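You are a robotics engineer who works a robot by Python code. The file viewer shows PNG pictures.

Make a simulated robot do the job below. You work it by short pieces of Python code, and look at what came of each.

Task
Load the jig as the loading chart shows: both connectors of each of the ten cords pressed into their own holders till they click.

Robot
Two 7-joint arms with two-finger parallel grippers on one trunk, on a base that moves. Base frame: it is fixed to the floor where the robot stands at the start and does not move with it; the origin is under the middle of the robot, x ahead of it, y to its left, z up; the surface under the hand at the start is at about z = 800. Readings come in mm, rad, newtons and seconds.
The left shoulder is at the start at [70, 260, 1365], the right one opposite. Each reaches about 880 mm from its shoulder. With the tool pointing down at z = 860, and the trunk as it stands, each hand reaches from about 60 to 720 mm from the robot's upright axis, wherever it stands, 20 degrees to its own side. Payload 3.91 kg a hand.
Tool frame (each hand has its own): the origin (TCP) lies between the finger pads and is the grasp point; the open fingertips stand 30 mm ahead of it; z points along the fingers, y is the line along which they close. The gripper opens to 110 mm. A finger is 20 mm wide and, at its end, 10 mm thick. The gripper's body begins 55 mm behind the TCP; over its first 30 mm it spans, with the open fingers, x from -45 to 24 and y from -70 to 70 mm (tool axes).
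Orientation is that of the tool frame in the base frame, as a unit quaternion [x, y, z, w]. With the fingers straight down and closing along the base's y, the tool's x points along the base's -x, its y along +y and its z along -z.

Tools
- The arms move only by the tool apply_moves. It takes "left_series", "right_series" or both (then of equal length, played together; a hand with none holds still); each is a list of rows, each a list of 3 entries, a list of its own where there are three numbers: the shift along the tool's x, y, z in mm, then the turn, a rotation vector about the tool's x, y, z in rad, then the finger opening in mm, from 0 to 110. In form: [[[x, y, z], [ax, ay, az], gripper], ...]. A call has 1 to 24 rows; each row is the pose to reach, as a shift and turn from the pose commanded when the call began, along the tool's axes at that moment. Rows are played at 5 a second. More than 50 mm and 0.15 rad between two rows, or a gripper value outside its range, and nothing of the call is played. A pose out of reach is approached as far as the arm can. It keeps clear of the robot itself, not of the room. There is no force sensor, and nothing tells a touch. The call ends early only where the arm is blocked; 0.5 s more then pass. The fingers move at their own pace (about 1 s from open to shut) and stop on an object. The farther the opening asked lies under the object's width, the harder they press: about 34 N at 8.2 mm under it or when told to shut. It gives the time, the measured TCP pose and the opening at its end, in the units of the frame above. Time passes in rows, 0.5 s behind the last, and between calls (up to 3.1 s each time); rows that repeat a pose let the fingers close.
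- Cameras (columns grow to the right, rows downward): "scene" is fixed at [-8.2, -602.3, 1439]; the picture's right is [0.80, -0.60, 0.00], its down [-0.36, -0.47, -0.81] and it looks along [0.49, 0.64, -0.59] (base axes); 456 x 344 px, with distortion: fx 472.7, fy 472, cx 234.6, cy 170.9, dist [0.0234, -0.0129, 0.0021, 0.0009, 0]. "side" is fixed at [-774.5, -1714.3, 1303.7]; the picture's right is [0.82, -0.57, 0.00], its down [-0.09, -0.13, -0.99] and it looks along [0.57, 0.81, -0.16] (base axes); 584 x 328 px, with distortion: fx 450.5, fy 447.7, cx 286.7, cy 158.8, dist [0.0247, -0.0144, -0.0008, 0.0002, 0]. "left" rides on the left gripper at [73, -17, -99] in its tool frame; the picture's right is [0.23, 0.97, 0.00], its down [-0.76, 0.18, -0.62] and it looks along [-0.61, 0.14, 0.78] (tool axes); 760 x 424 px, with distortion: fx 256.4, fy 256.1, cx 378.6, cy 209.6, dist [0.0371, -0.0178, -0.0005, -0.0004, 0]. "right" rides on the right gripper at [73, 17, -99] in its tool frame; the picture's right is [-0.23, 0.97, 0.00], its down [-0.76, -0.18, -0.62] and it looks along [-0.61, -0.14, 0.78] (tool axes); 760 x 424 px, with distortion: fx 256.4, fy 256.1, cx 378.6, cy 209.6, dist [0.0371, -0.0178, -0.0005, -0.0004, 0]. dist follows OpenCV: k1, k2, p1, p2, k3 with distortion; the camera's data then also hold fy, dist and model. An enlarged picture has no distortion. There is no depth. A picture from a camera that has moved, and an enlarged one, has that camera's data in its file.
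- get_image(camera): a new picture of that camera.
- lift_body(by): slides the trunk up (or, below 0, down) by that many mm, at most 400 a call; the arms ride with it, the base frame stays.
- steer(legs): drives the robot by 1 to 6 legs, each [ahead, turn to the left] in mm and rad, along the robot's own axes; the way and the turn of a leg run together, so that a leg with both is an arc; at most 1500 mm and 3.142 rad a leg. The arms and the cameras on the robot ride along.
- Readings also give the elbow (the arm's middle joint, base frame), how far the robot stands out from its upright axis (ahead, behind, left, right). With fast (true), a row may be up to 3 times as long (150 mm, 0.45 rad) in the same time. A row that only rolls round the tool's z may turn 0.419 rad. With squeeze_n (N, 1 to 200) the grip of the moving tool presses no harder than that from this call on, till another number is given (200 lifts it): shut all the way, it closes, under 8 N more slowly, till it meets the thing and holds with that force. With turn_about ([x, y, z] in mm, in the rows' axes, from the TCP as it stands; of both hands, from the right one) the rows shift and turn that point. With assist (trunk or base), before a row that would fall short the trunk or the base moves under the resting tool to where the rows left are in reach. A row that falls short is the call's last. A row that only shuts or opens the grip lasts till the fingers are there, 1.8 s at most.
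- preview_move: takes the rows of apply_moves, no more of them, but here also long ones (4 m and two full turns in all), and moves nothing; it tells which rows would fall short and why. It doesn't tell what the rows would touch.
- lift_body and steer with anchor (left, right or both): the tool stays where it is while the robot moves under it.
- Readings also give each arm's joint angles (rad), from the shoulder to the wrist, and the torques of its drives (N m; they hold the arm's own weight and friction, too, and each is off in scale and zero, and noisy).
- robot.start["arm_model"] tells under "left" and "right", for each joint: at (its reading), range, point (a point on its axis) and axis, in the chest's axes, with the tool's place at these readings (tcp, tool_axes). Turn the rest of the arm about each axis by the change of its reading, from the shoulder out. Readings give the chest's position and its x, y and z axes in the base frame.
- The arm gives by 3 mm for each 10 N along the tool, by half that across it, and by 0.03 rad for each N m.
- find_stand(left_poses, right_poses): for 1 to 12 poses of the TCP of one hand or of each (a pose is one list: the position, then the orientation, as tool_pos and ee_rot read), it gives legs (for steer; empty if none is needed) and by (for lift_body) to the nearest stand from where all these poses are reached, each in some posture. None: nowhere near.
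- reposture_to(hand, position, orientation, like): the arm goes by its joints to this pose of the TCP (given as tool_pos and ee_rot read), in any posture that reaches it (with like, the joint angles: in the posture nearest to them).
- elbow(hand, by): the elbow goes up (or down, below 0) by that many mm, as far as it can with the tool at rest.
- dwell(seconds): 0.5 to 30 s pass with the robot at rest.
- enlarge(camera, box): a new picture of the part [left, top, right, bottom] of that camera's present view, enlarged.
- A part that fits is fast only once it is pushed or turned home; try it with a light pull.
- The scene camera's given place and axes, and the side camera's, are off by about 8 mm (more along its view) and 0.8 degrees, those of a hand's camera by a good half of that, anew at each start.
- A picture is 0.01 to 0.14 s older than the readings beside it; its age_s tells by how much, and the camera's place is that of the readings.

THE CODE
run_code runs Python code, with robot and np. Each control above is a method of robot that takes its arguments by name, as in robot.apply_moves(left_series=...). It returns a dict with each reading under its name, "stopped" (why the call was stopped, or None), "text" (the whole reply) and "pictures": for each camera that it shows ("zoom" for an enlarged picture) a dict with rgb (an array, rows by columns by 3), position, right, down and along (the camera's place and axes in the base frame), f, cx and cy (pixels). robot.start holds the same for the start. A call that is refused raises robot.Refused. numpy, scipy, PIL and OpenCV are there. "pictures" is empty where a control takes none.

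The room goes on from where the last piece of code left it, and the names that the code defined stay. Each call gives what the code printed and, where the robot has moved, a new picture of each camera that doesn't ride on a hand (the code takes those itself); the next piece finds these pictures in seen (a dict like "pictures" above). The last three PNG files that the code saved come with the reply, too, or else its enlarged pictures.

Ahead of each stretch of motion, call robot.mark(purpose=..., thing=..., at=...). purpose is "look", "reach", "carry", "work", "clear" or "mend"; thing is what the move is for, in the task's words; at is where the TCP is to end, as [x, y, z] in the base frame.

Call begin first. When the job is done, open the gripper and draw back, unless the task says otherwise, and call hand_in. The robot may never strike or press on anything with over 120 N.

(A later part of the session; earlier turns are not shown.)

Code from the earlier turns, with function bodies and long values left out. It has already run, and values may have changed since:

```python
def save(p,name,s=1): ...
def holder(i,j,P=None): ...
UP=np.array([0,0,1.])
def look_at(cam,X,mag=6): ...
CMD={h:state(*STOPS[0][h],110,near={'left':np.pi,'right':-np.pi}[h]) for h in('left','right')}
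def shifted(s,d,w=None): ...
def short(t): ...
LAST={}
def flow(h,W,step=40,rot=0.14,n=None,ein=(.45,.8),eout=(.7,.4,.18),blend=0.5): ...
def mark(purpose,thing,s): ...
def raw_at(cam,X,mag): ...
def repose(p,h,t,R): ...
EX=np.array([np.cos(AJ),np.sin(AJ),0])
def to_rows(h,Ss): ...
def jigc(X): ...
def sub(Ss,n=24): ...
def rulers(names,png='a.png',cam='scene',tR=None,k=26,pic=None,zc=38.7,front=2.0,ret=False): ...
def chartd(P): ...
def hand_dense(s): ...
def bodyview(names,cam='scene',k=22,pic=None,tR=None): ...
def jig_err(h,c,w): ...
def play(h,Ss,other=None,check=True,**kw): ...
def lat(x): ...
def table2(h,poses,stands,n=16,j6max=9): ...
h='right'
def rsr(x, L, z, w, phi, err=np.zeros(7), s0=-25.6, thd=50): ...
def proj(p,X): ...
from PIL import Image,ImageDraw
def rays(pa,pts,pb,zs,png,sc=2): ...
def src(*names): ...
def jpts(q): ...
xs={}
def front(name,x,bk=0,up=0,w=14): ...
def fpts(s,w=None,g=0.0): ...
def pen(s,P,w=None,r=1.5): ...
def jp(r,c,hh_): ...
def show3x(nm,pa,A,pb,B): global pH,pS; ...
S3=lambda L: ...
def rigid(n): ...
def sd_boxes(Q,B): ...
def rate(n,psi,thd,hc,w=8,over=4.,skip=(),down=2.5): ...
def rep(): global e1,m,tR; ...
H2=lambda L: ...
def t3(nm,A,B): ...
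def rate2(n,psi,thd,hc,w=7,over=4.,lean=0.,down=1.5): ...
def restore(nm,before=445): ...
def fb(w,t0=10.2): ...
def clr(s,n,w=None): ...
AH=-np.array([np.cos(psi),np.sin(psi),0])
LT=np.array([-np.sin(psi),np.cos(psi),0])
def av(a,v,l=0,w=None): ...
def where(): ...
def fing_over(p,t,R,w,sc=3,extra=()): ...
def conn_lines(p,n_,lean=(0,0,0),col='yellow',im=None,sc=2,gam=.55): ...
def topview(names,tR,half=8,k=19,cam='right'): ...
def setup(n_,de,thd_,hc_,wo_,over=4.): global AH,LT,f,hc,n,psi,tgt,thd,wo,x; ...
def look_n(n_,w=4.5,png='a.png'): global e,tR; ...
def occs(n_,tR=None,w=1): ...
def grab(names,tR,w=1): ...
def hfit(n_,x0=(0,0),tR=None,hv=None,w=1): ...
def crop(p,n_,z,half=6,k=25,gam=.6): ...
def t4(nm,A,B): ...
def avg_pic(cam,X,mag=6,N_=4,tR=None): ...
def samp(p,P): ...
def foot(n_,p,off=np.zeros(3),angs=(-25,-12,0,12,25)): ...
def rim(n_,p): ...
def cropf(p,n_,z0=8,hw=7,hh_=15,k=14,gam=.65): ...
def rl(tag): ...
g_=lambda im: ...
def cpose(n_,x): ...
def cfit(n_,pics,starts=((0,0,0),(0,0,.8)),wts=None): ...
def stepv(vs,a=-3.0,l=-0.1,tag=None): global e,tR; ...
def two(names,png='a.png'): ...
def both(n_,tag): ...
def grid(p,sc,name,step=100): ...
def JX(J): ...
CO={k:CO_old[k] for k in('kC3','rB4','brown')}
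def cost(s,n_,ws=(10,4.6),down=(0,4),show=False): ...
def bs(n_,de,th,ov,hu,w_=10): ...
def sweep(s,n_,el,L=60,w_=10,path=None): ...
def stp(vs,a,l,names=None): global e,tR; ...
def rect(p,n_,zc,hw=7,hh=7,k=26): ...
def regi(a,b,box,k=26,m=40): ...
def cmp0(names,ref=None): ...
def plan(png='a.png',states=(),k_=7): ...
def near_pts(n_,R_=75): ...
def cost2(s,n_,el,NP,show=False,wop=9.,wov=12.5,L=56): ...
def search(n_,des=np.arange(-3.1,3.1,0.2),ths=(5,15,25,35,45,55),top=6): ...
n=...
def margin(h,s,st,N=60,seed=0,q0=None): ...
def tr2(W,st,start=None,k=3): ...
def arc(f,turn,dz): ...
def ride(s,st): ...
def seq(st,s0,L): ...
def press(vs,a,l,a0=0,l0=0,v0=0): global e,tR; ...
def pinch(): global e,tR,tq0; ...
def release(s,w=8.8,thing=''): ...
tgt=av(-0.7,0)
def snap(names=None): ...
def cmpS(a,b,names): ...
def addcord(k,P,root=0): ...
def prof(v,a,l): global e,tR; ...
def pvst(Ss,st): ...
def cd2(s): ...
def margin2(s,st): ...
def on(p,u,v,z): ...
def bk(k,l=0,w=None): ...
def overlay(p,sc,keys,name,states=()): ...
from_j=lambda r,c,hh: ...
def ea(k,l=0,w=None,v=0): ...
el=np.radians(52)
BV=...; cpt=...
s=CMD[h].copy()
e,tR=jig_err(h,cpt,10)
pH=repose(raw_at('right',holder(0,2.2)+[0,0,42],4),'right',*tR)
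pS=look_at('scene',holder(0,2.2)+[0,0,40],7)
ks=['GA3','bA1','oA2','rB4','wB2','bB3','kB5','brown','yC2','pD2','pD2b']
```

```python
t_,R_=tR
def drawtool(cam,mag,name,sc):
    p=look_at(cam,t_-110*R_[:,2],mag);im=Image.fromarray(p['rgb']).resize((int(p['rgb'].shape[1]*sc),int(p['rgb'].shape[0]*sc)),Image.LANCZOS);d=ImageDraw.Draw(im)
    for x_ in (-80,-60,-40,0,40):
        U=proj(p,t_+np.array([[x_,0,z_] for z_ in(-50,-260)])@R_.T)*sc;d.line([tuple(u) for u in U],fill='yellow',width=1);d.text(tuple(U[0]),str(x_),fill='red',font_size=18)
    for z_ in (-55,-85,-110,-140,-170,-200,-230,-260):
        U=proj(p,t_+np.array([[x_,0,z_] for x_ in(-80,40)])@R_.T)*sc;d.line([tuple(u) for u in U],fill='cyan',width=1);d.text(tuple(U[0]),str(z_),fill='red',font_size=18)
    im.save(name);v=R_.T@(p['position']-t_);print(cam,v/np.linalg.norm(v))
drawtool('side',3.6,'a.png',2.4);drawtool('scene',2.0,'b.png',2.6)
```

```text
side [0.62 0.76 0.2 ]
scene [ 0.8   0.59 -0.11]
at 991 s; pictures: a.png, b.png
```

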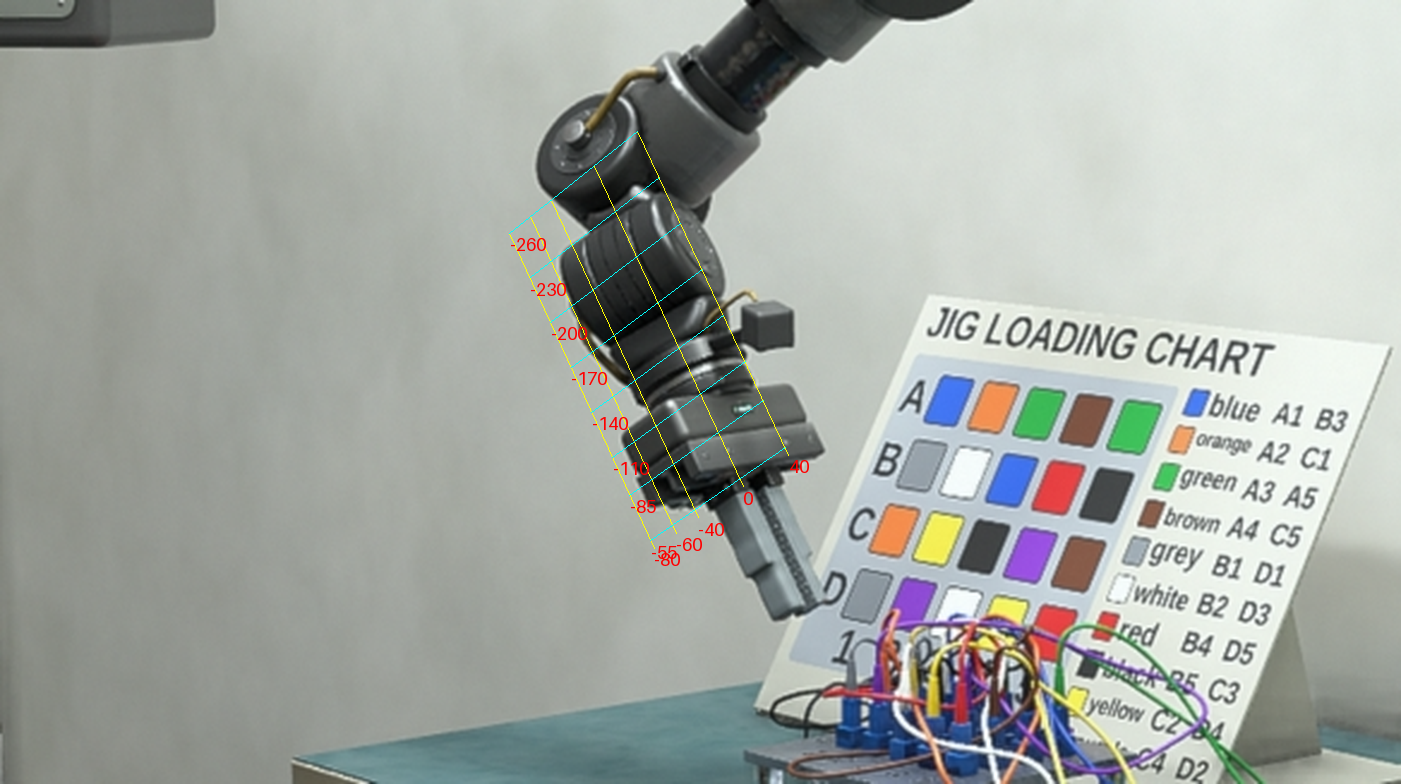

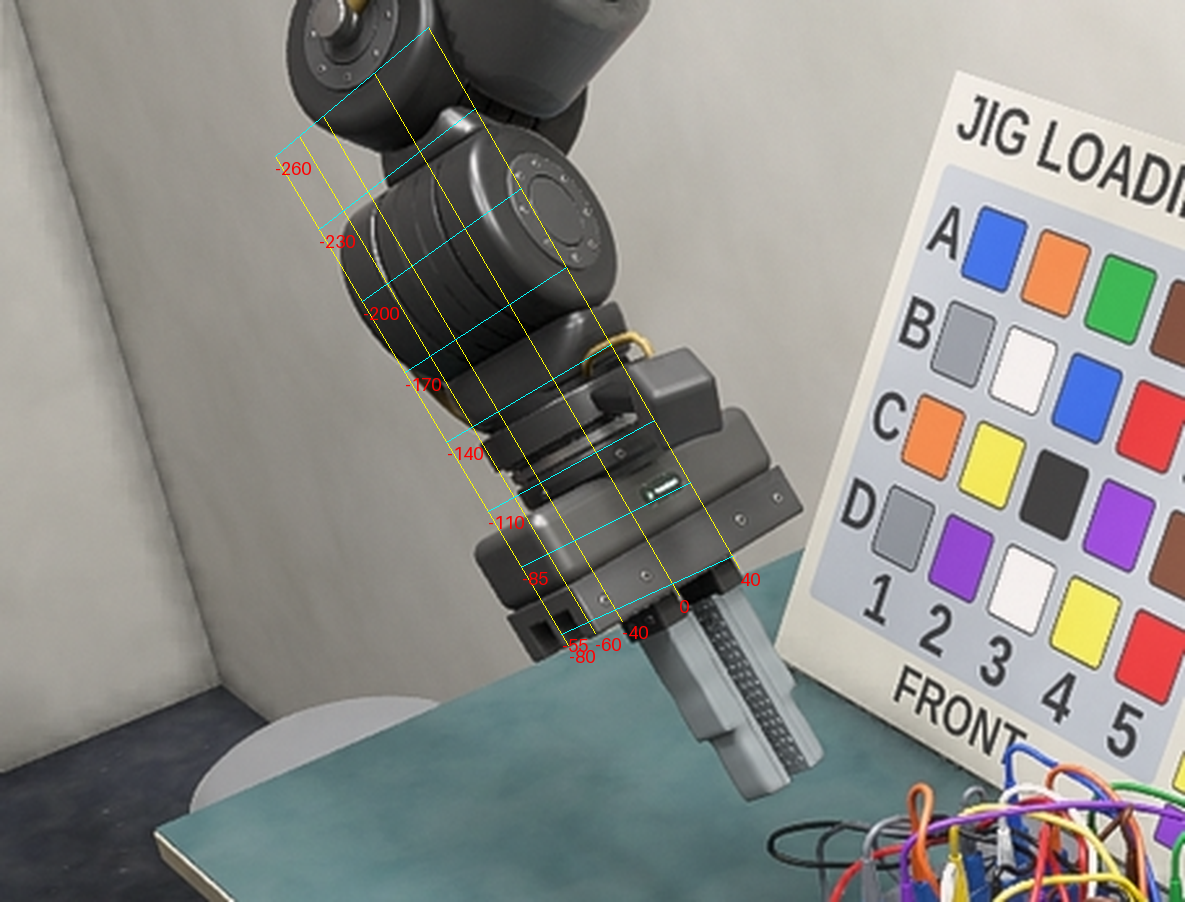

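```python
pa=look_at('side',t_-110*R_[:,2],3.6);pb=look_at('scene',t_-110*R_[:,2],2.0)
def tri2(pa,ua,pb,ub):
    A=np.zeros((3,3));b=np.zeros(3)
    for p,u in((pa,ua),(pb,ub)):
        d=p['along']+(u[0]-p['cx'])/p['f']*p['right']+(u[1]-p['cy'])/p['f']*p['down'];d/=np.linalg.norm(d);M=np.eye(3)-np.outer(d,d);A+=M;b+=M@p['position']
    return np.linalg.solve(A,b)
for ua,ub in(((928,296),(958,72)),((757,712),(778,660))):
    X=tri2(pa,np.array(ua)/2.4,pb,np.array(ub)/2.6);print(X,chartd(X[None]))
NP=near_pts('A3');res=[]
for de in np.arange(-3.2,-2.3,0.1):
    for th in (25,32,38):
        for el_ in (10,20,30,40,50):
            s=bs('A3',de,th,3.8,33.5);c=cost2(s,'A3',np.radians(el_),NP,True);res.append((c[0],round(float(de),2),th,el_,c[1],c[2],round(float(cd2(s)))))
res.sort(key=lambda r:r[0])
for th in (25,32,38): [print('  ',r) for r in [r for r in res if r[2]==th][:5]]
print(xs['A3'],xs['A4'])
Image.fromarray(topview(['A3','A4','A2','A5','B3'],tR)).save('a.png');Image.fromarray(rulers(['A3','A4','A2','A5','A1'],ret=True)).save('b.png')
```

```text
[ 596.79  427.6  1064.43] 3.975590404816182
[449.29 404.52 803.47] 2.694810970443143
   (18.7, -2.7, 25, 10, {'oA2': (5.2, 3.3, 23), 'bA1': (2.3, 3.4, 47), 'GA3': (11.2, 5.2, 27)}, 2.5, 44)
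   (18.7, -2.7, 25, 20, {'oA2': (5.2, 3.3, 23), 'bA1': (2.3, 3.4, 47), 'GA3': (11.2, 5.2, 27)}, 2.5, 44)
   (18.7, -2.7, 25, 30, {'oA2': (5.2, 3.3, 23), 'bA1': (2.3, 3.4, 47), 'GA3': (11.2, 5.2, 27)}, 2.5, 44)
   (18.7, -2.7, 25, 40, {'oA2': (5.2, 3.3, 23), 'bA1': (2.3, 3.4, 47), 'GA3': (11.2, 5.2, 27)}, 2.5, 44)
   (18.7, -2.7, 25, 50, {'oA2': (5.2, 3.3, 23), 'bA1': (2.3, 3.4, 47), 'GA3': (11.2, 5.2, 27)}, 2.5, 44)
   (8.2, -2.8, 32, 10, {'bA1': (0.8, 1.4, 39), 'GA3': (7.4, 4.3, 27)}, 3.4, 36)
   (8.2, -2.8, 32, 20, {'bA1': (0.8, 1.4, 39), 'GA3': (7.4, 4.3, 27)}, 3.4, 36)
   (8.2, -2.8, 32, 30, {'bA1': (0.8, 1.4, 39), 'GA3': (7.4, 4.3, 27)}, 3.4, 36)
   (8.2, -2.8, 32, 40, {'bA1': (0.8, 1.4, 39), 'GA3': (7.4, 4.3, 27)}, 3.4, 36)
   (8.2, -2.8, 32, 50, {'bA1': (0.8, 1.4, 39), 'GA3': (7.4, 4.3, 27)}, 3.4, 36)
   (2.3, -2.7, 38, 10, {'bA1': (0.8, 1.3, 38), 'GA3': (1.5, 1.7, 29)}, 2.1, 20)
   (2.3, -2.7, 38, 20, {'bA1': (0.8, 1.3, 38), 'GA3': (1.5, 1.7, 29)}, 2.1, 20)
   (2.3, -2.7, 38, 30, {'bA1': (0.8, 1.3, 38), 'GA3': (1.5, 1.7, 29)}, 2.1, 20)
   (2.3, -2.7, 38, 40, {'bA1': (0.8, 1.3, 38), 'GA3': (1.5, 1.7, 29)}, 2.1, 20)
   (2.3, -2.7, 38, 50, {'bA1': (0.8, 1.3, 38), 'GA3': (1.5, 1.7, 29)}, 2.1, 20)
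[0.  0.  0.5] [0.  0.  0.5]
at 991 s; pictures: a.png, b.png
```

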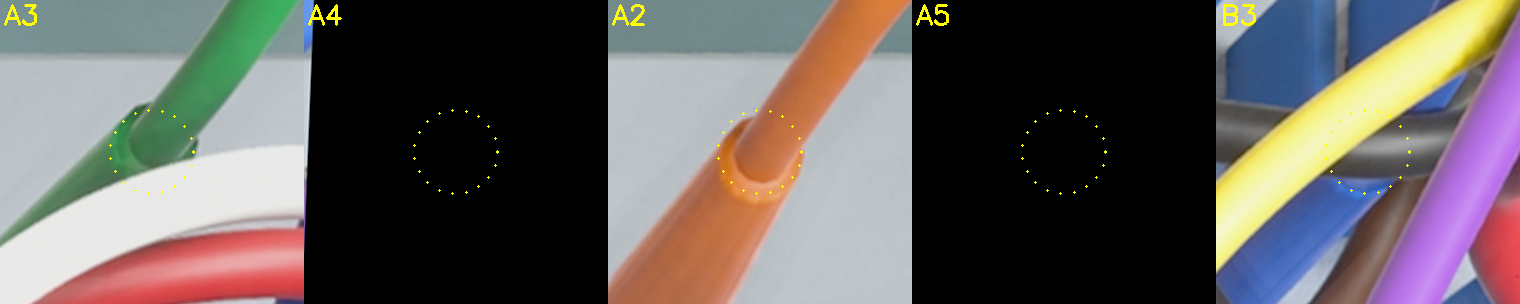

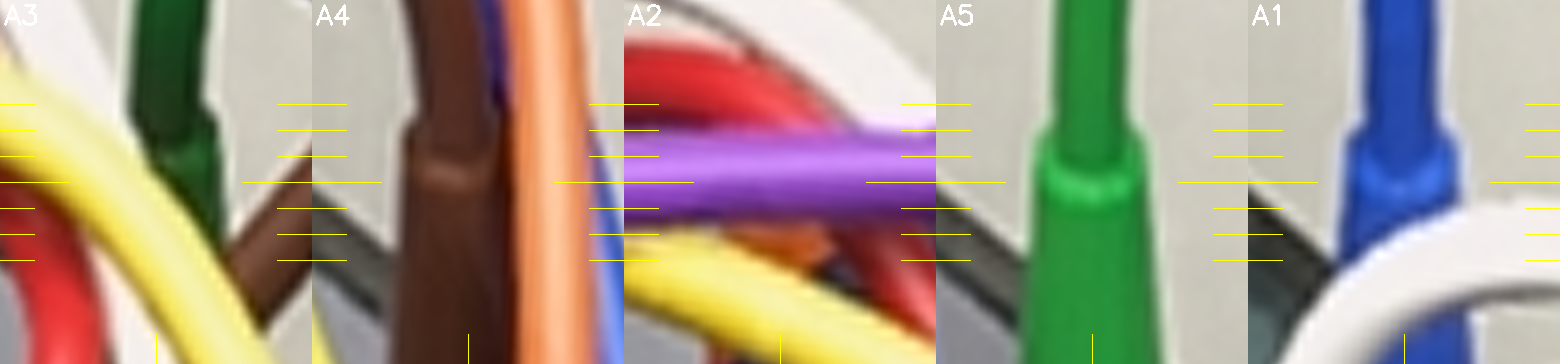

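```python
ef=e.copy();ef[3:]=0;ef[:3]*=0.5
xs['A3']=np.r_[0.3*EX[:2],0.7]
setup('A3',-2.8,33,33.5-3.8*np.tan(np.radians(33)),9.6,3.8)
el=np.radians(25)
w1=CMD[h].copy();w1[:3]=[375,135,948];w1[3]=-1.7;w1[4]=0.5;w1[6]=9.6
w2=av(27,52,0,9.6);w2[3]+=0.15;w2[4]=0.5
W=[w1,w2-ef,av(32,26,0,9.6)-ef]
Ss=flow(h,W,step=30)
for s in Ss: print(np.round(s,2),clr(s+ef,'A3'),round(chartd(hand_dense(s))))
for s in [av(28,16),av(20,9),av(10,4),av(0,0),av(0,-4,0,12)]: print(clr(s,'A3'),round(chartd(hand_dense(s))))
t=robot.preview_move(right_series=to_rows(h,sub(Ss+[av(20,9),av(0,0),av(0,-14)])))['text'];print(short(t),t[:600])
```

```text
[332.8  136.72 923.6   -1.28   0.55   0.     9.95] ({}, {}) 169
[343.9  136.01 929.77  -1.39   0.54   0.     9.86] ({}, {}) 154
[357.46 133.73 935.94  -1.53   0.52   0.     9.77] ({}, {}) 137
[370.65 129.87 940.36  -1.67   0.51   0.     9.7 ] ({}, {}) 120
[383.48 124.49 943.07  -1.81   0.51   0.     9.64] ({}, {}) 105
[395.95 117.63 944.14  -1.95   0.5    0.     9.61] ({}, {}) 91
[408.07 109.34 943.62  -2.09   0.5    0.     9.6 ] ({}, {}) 77
[419.88 100.28 941.79  -2.23   0.5    0.     9.6 ] ({}, {}) 66
[431.3   91.75 938.87  -2.37   0.51   0.     9.6 ] ({}, {}) 55
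[441.9   84.38 933.7   -2.5    0.52   0.     9.6 ] ({}, {}) 45
[447.4   81.86 925.24  -2.6    0.54   0.     9.6 ] ({}, {}) 37
[448.88  82.61 916.63  -2.65   0.56   0.     9.6 ] ({}, {}) 30
[449.54  82.95 912.76  -2.67   0.58   0.     9.6 ] ({}, {}) 26
({}, {}) 25
({}, {}) 28
({}, {'GA3': -0.9}) 34
({}, {'GA3': -4.3}) 40
({'A2': 3.6}, {'bA1': -0.9, 'GA3': -3.6}) 38
ok every row is in reach
at 991 s; pictures: scene, side
```

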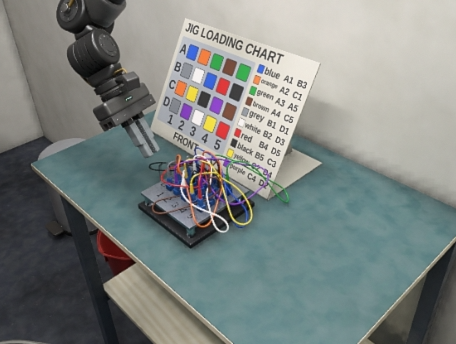

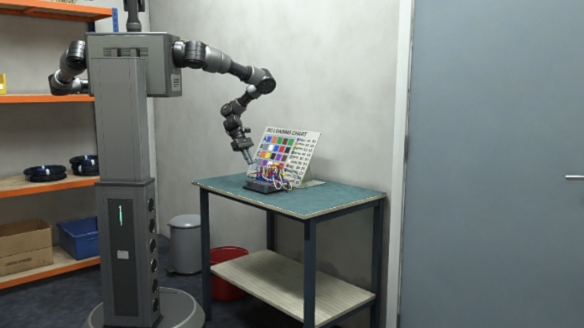

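```python
W=[w1,w2-ef,av(28,32,0,9.6)-ef]
Ss=flow(h,W,step=30)
print([clr(s+ef,'A3') for s in Ss[-5:]],round(chartd(hand_dense(Ss[-1]))))
mark('reach','A3 connector of the green cord',tgt)
play(h,Ss)
cpt=holder(0.2,2.3)
e,tR=jig_err(h,cpt,10);d=where()
pH=repose(raw_at('right',holder(0,2.3)+[0,0,30],3.6),'right',*tR);save(pH,'a.png',2)
p2=look_at('side',tR[0]-100*tR[1][:,2],3.6);save(p2,'b.png',2.2)
Image.fromarray(np.vstack([bodyview(['A2','A3','A4','A5'],'right',tR=tR)])).save('c.png')
```

```text
[({}, {}), ({}, {}), ({}, {}), ({}, {}), ({}, {})] 32
t=993.7 right tip [445.62  81.65 919.18] err [-0.36  0.52  0.42] [-0.0057, 0.0048, -0.0072] w 9.5 q [ 1.17  1.07 -2.11  1.03 -1.24  0.49  1.9 ] chest 1429.6
jig fit [44] 0.24 err [-0.33  0.7  -0.28] [-0.0051, 0.0041, -0.0069]
tool at a 28.54 v 31.12 left 0.04
at 994 s; pictures: scene, side, a.png, b.png, c.png
```

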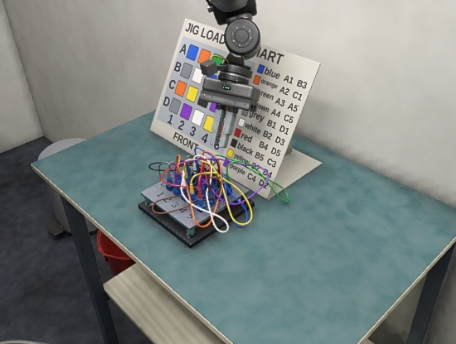

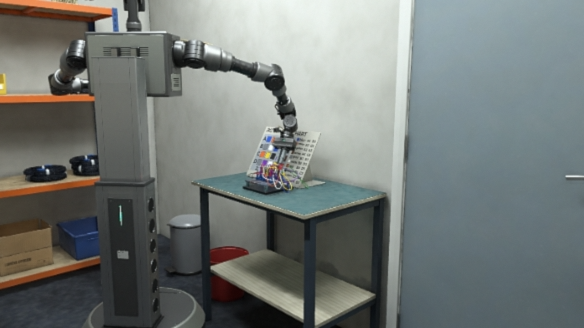

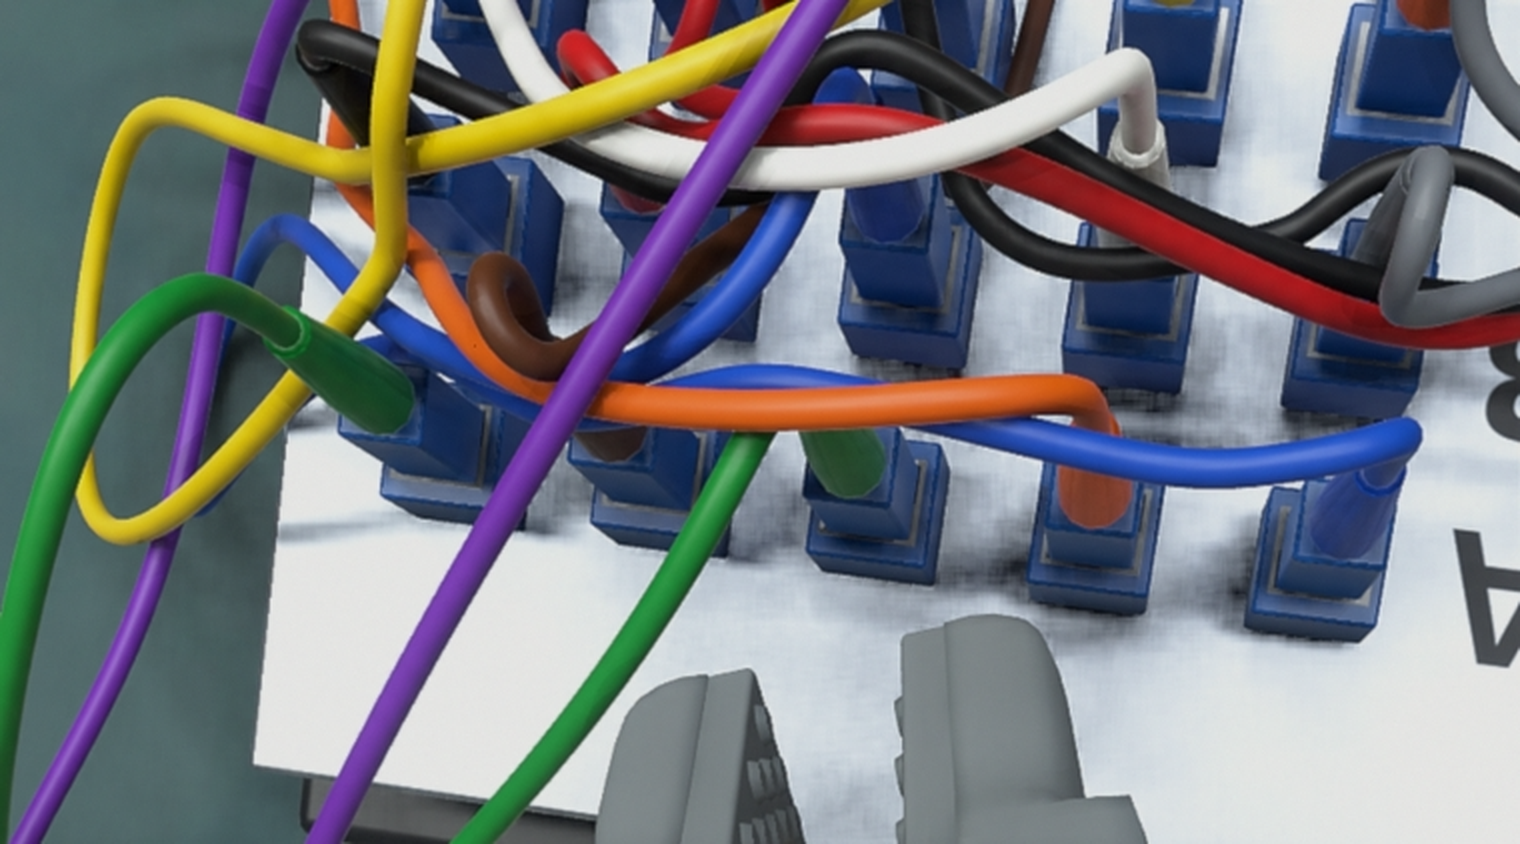

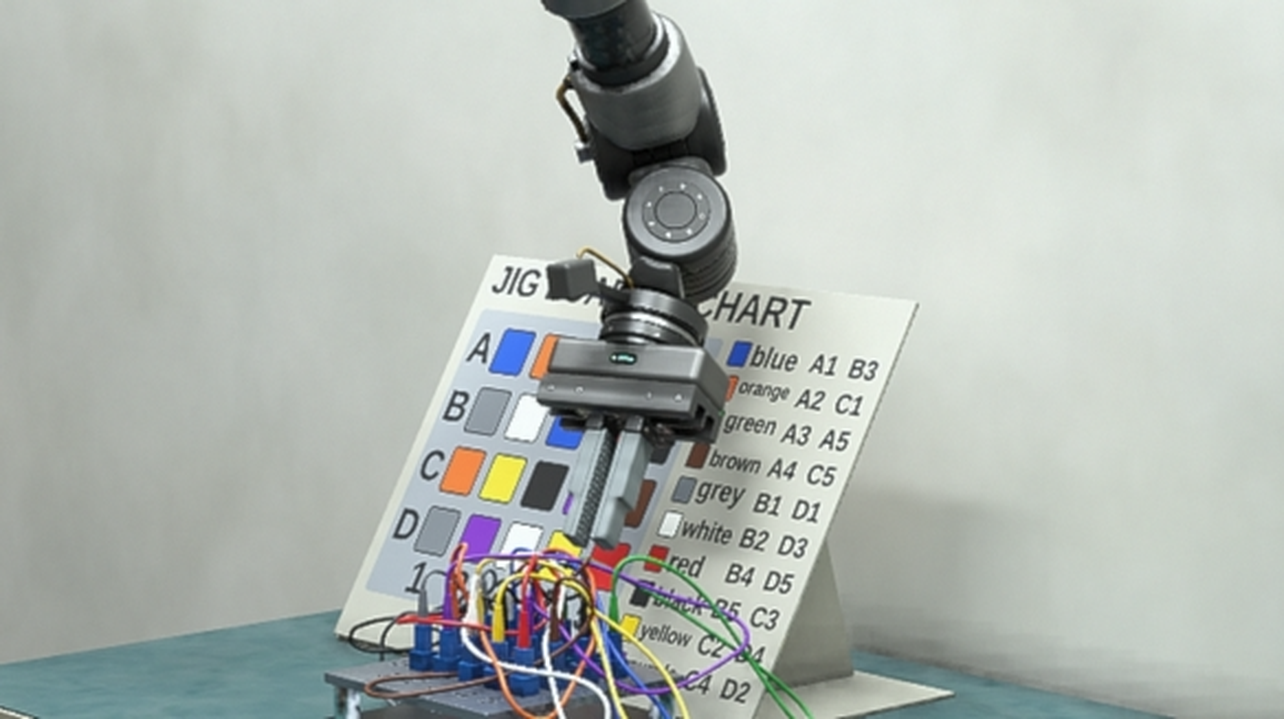

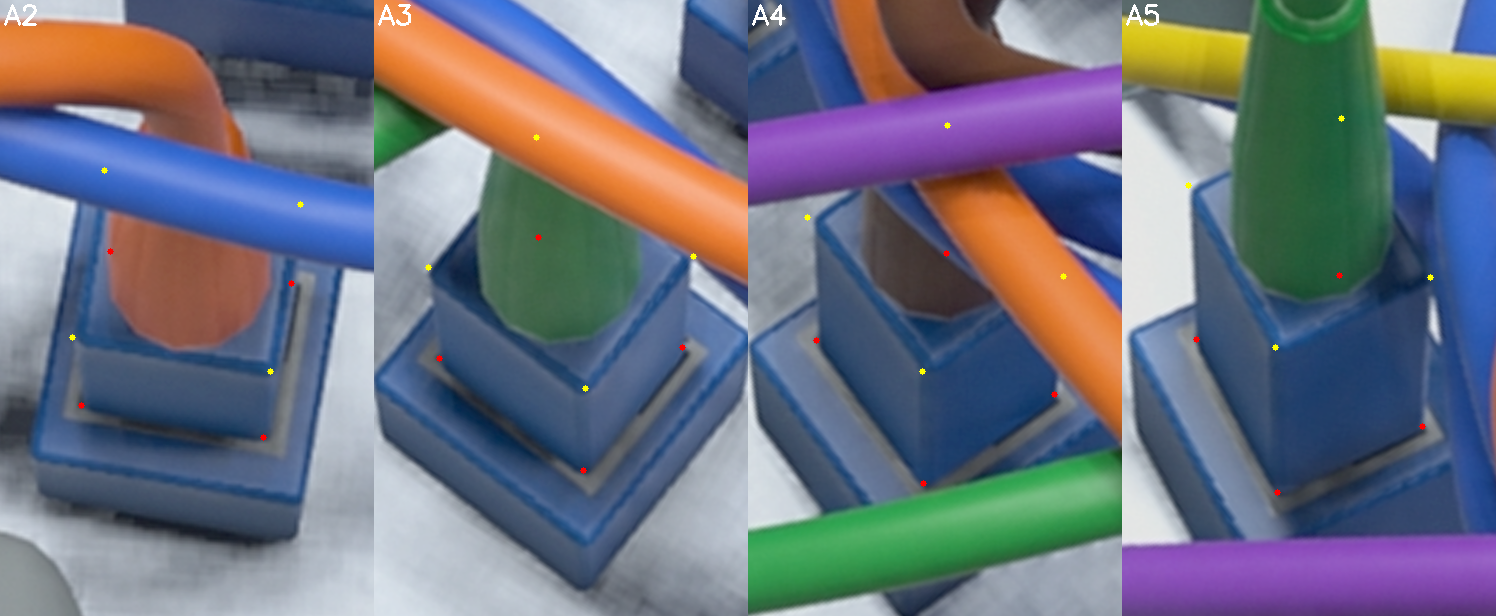

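```python
ef=e.copy();ef[3:]=0
W=[av(24,17,0,9.6)-ef,av(16,7,0,9.6)-ef,av(7,2,0,9.6)-ef]
Ss=flow(h,W,step=10)
print([(clr(s+ef,'A3'),round(chartd(hand_dense(s)))) for s in Ss])
play(h,Ss)
e,tR=jig_err(h,cpt,10);d=where()
NT=['A3','A2','A4','B3','A5']
TV=[topview(NT,tR)]
pH=repose(raw_at('right',holder(0,2.2)+[0,0,30],4.5),'right',*tR);save(pH,'a.png',2)
Image.fromarray(np.vstack([bodyview(['A2','A3','A4','A5'],'right',tR=tR)])).save('c.png')
pS=look_at('scene',holder(0,2.2)+[0,0,40],8);save(pS,'b.png',2.4)
```

```text
[(({}, {}), 31), (({}, {}), 30), (({}, {}), 29), (({}, {}), 31), (({}, {'GA3': -0.3}), 33), (({}, {'GA3': -1.3}), 34), (({}, {'GA3': -1.6}), 35)]
t=995.4 right tip [425.67  72.66 889.15] err [-1.1   1.28 -0.49] [-0.0044, 0.0034, -0.0081] w 9.5 q [ 1.08  1.07 -2.08  1.06 -1.16  0.46  1.94] chest 1429.6
jig fit [33] 0.24 err [-0.75  0.67 -0.15] [-0.0039, 0.0034, -0.0077]
tool at a 6.61 v 2.12 left -0.17
at 995 s; pictures: scene, side, a.png, c.png, b.png
```

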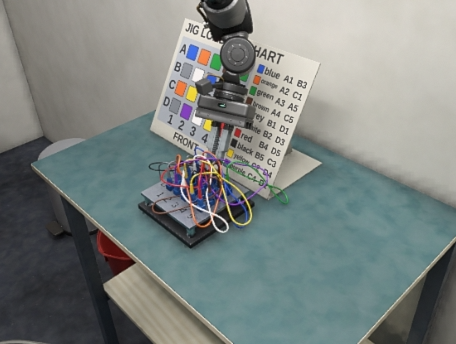

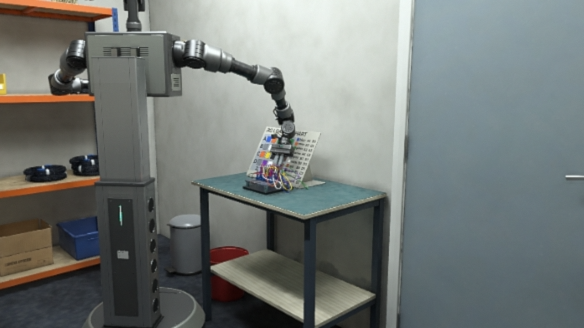

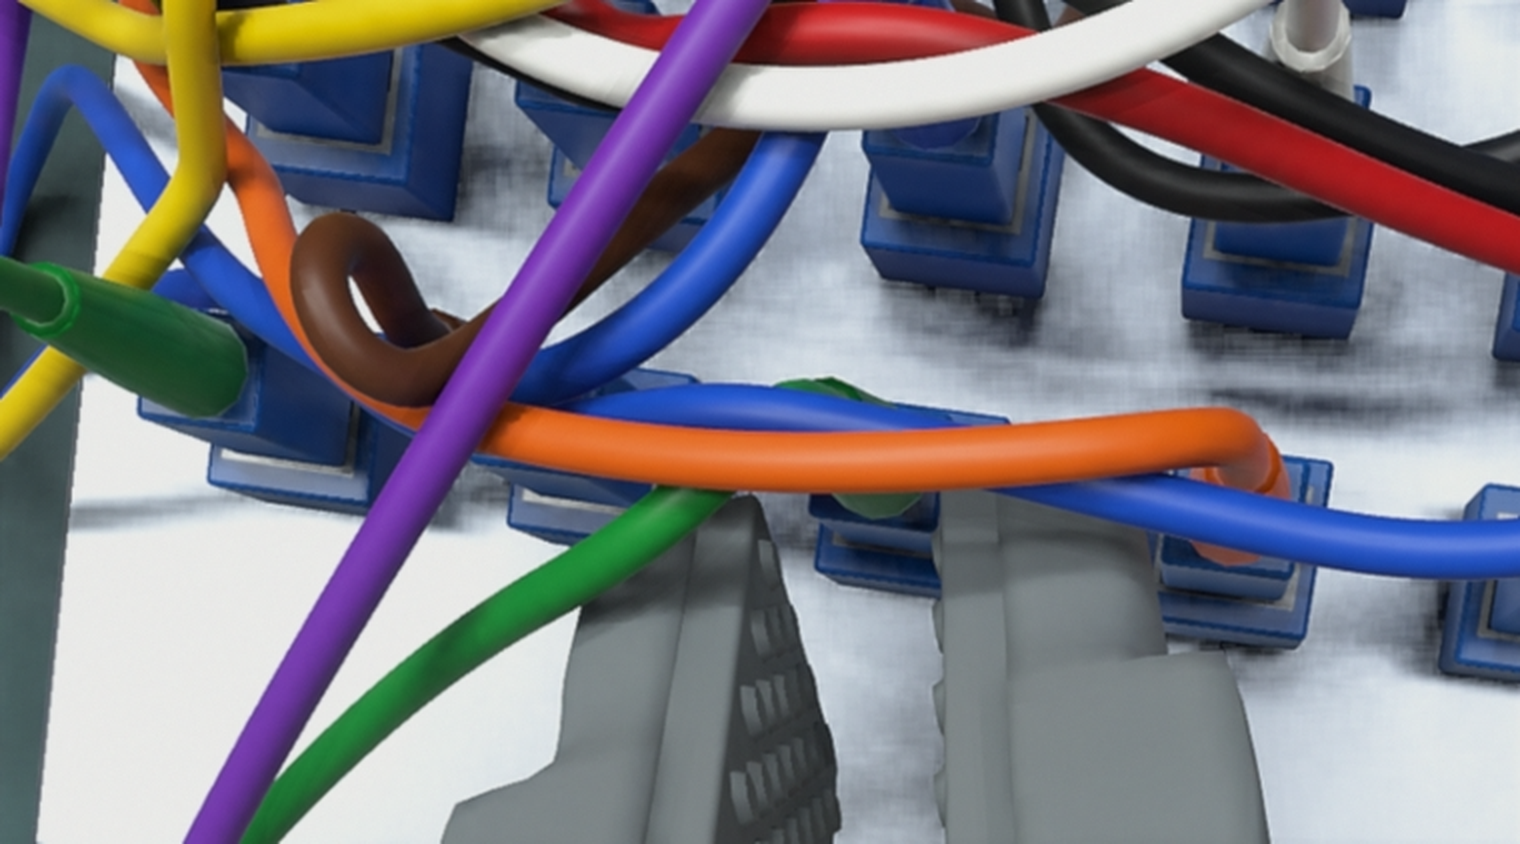

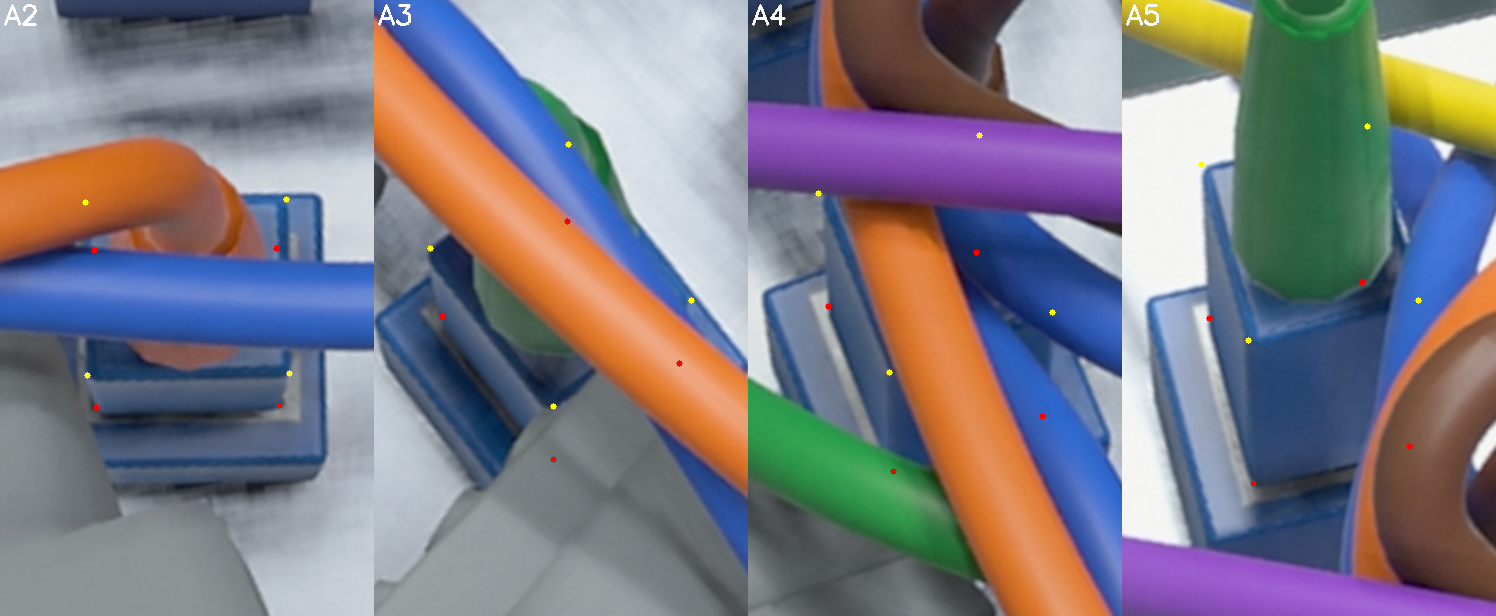

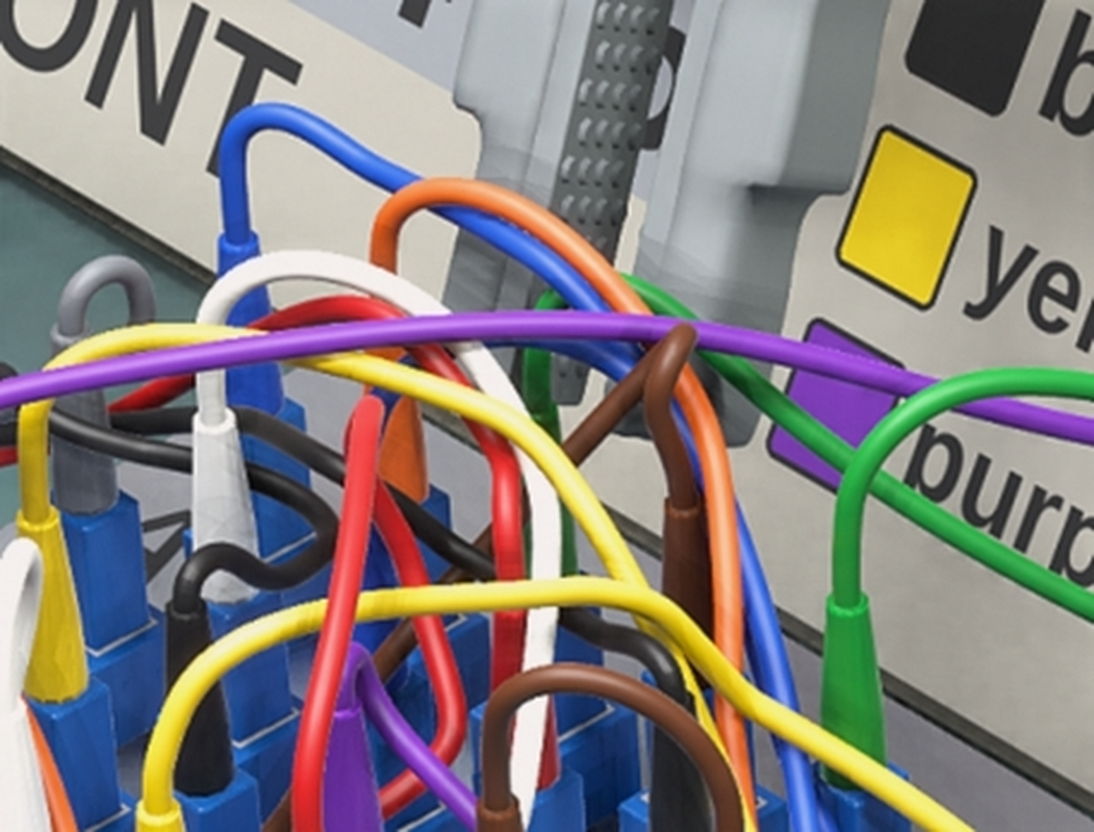

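```python
RU=[rulers(['A3'],ret=True)[:,:312]]
ef=e.copy();ef[3:]=0
play(h,[av(3.5,0.8,0,9.6)-ef,av(1,0,0,9.6)-ef,av(0,0,0,9.6)-ef],check=False)
e,tR=jig_err(h,cpt,9);d=where();RU.append(rulers(['A3'],ret=True)[:,:312])
if abs(d@AH)<1.2 and abs(d@LT)<1.2:
    ef=e.copy();ef[3:]=0
    mark('work','A3 connector of the green cord',av(0,-3,0))
    play(h,[av(0,0,0,0)-ef],check=False,squeeze_n=200)
    e,tR=jig_err(h,cpt,5);d=where();tq0=np.array(LAST[h+'_joint torques'])
RU.append(rulers(['A3'],ret=True)[:,:312]);Image.fromarray(np.hstack(RU)).save('b.png')
pH=repose(raw_at('right',holder(0,2.2)+[0,0,30],5.5),'right',*tR);save(pH,'a.png',2)
Image.fromarray(np.hstack([bodyview(['A3']),bodyview(['A3'],'side'),bodyview(['A4'],'side'),bodyview(['A5'],'side')])).save('c.png')
```

```text
t=996.3 right tip [420.18  68.89 886.65] err [-0.78  0.67 -0.87] [-0.0031, 0.0028, -0.008] w 9.6 q [ 1.06  1.09 -2.07  1.09 -1.15  0.44  1.96] chest 1429.6
jig fit [34] 0.18 err [-0.59  0.57  0.04] [-0.0037, 0.0034, -0.0069]
tool at a 0.10 v 0.20 left 0.16
t=996.9 right tip [420.48  68.87 886.66] err [-0.31  0.55 -0.66] [-0.0039, 0.0031, -0.0073] w 3.4 q [ 1.06  1.08 -2.07  1.09 -1.15  0.44  1.96] chest 1429.6
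jig fit [36] 0.19 err [-0.1   0.46  0.22] [-0.0047, 0.0036, -0.0068]
tool at a 0.38 v 0.18 left 0.32
at 997 s; pictures: scene, side, b.png, a.png, c.png
```

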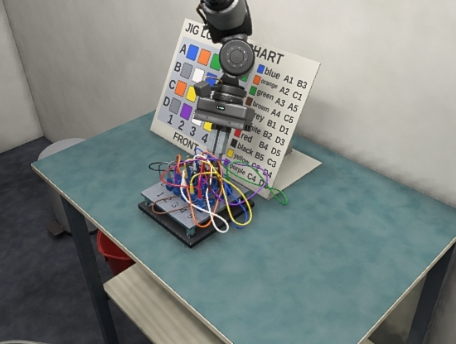

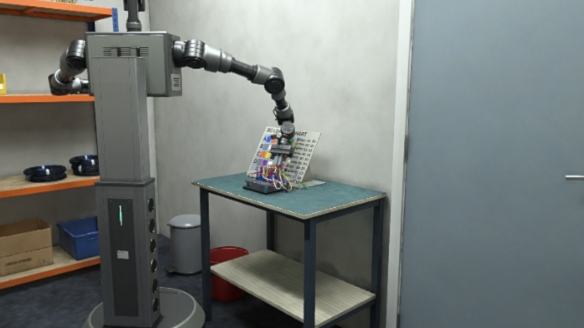

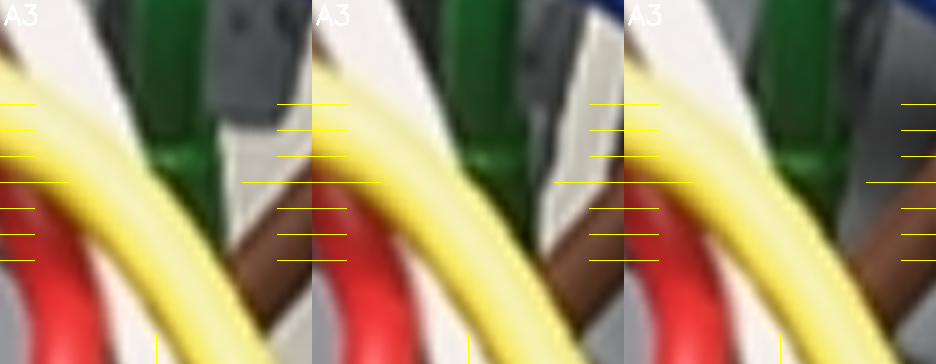

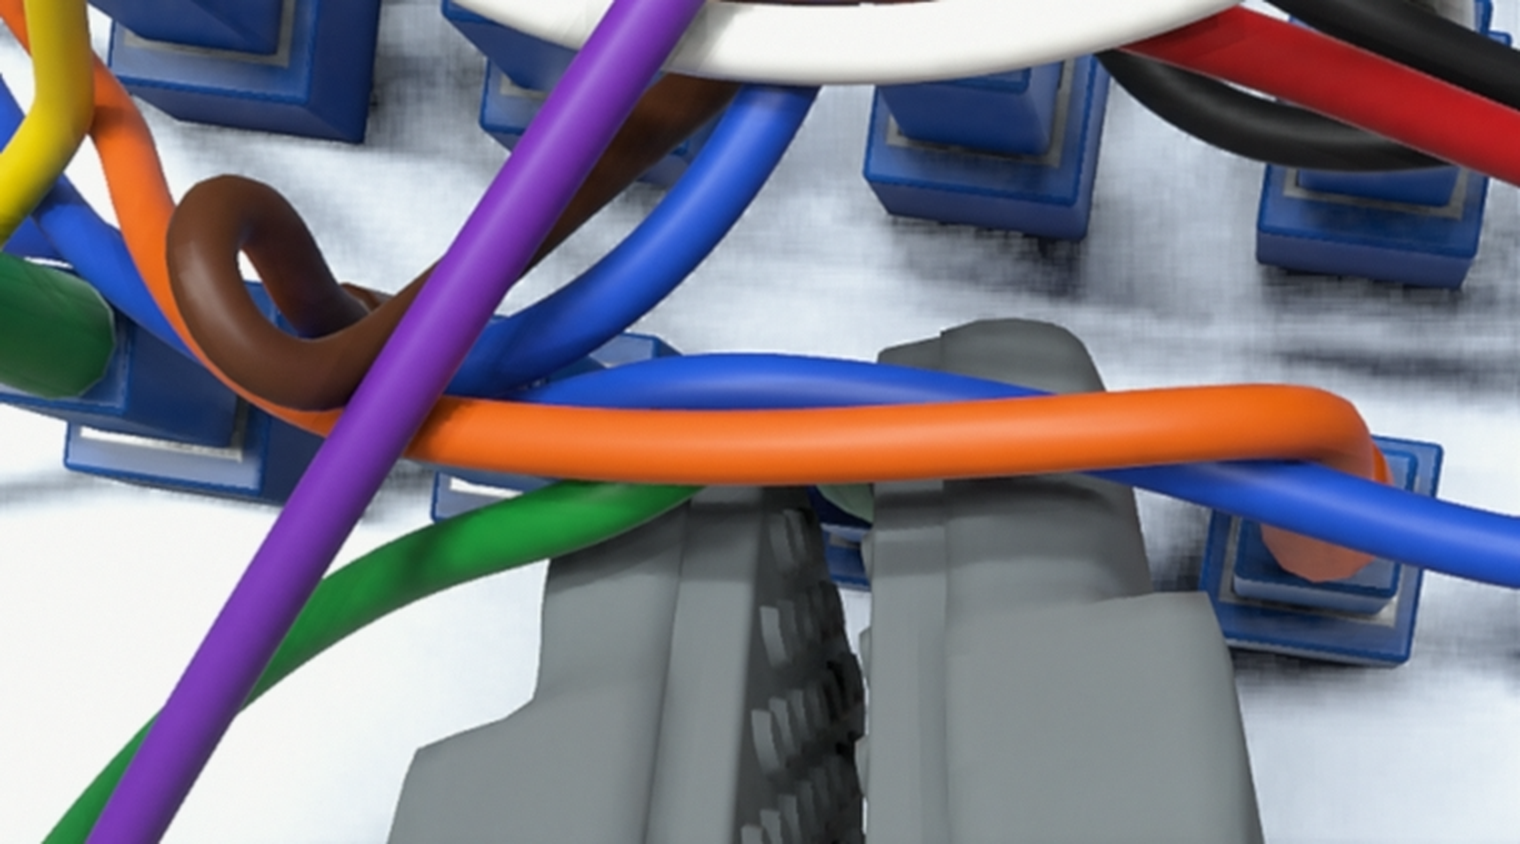

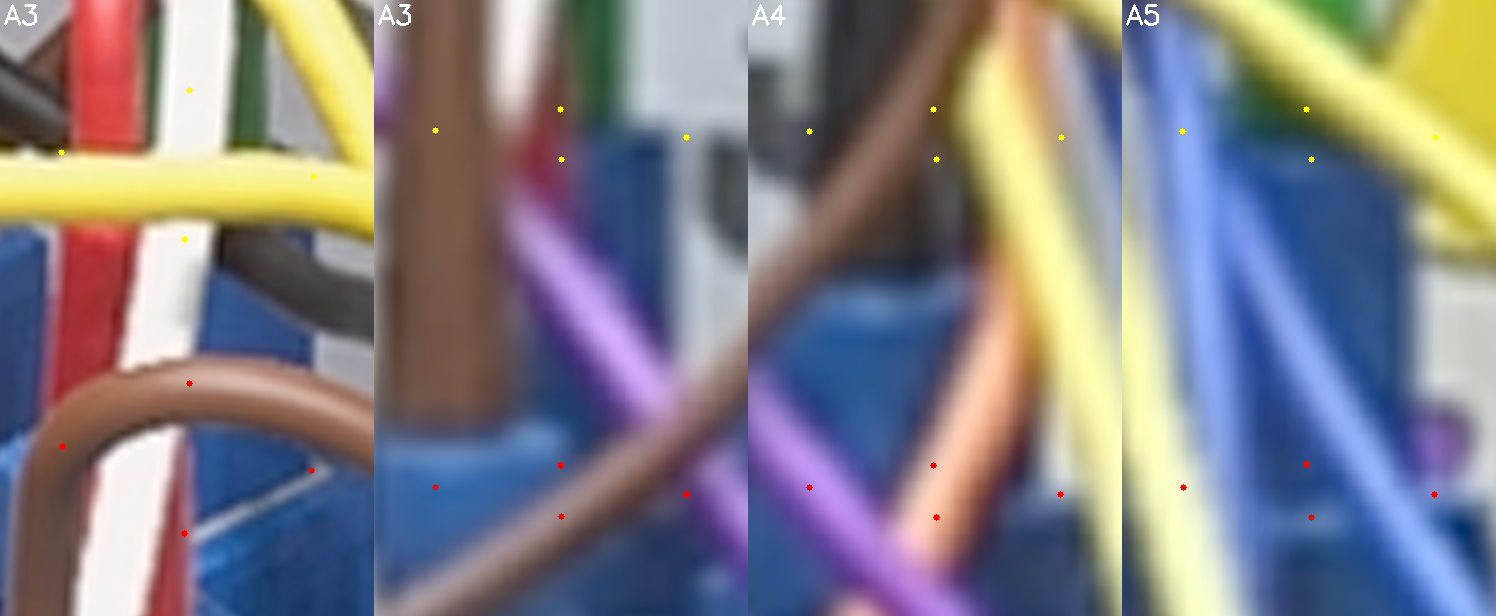

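```python
SV=[bodyview(['A3'],'side')]
def pr3(vs,a,l,**kw):
    d=press(vs,a,l,**kw);RU.append(rulers([n],ret=True)[:,:312]);SV.append(bodyview([n],'side'))
    Image.fromarray(np.hstack(RU[-4:])).save('a.png');Image.fromarray(np.hstack(SV[-4:])).save('b.png');return d
d=pr3([-2.5,-5,-7.5],-0.7,-0.3)
```

```text
t=997.9 right tip [418.55  69.17 886.58] err [-1.48  0.9   6.76] [-0.0056, 0.0146, -0.0009] w 3.4 q [ 1.06  1.07 -2.07  1.06 -1.15  0.46  1.94] chest 1431.0
jig fit [34] 0.12 err [-0.67  0.53  6.94] [-0.0058, 0.0143, -0.0009]
tool at a -0.79 v -0.61 left -0.30
cmd -7.5 tool -0.61 lag 6.89 F [ -1.9  -0.1 -19. ]
at 998 s; pictures: scene, side, a.png, b.png
```

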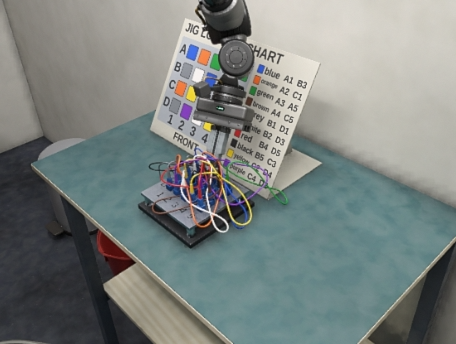

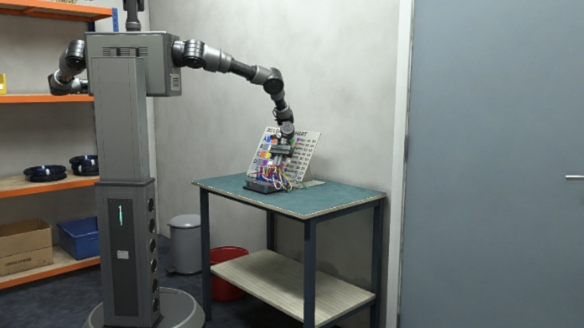

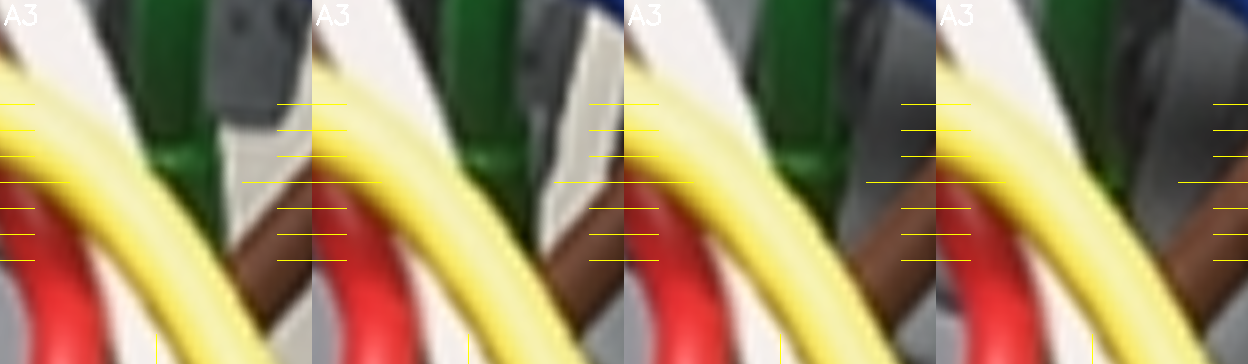

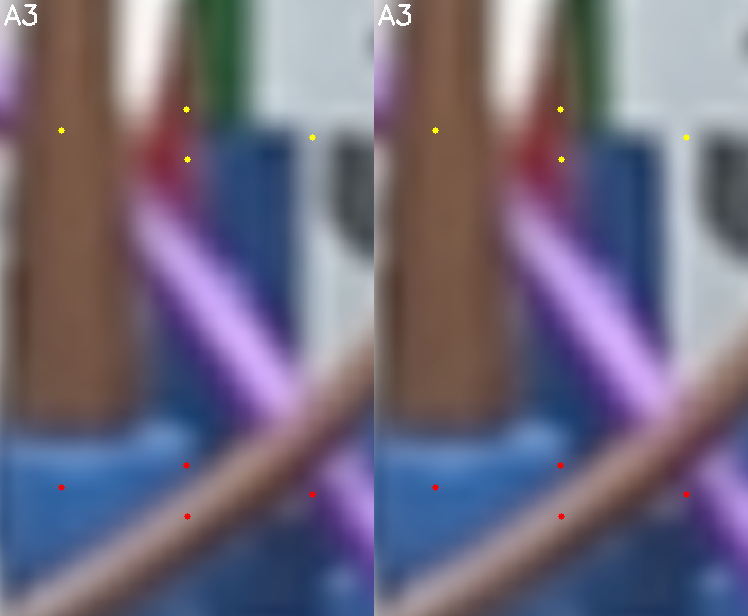

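```python
d=pr3([-9.5,-11.5,-13],-0.3,0.0,a0=-0.7,l0=-0.3,v0=-7.5)
```

```text
t=999.0 right tip [417.91  68.74 883.44] err [-2.61  0.56  9.12] [-0.0047, 0.0201, -0.0013] w 3.7 q [ 1.04  1.05 -2.08  1.03 -1.15  0.47  1.94] chest 1431.5
jig fit [38] 0.2 err [-1.08  0.72  8.58] [-0.0055, 0.0198, -0.0009]
tool at a -0.67 v -4.46 left -0.36
cmd -13.0 tool -4.46 lag 8.54 F [ -1.8   1.2 -24.4]
at 999 s; pictures: scene, side, a.png, b.png
```

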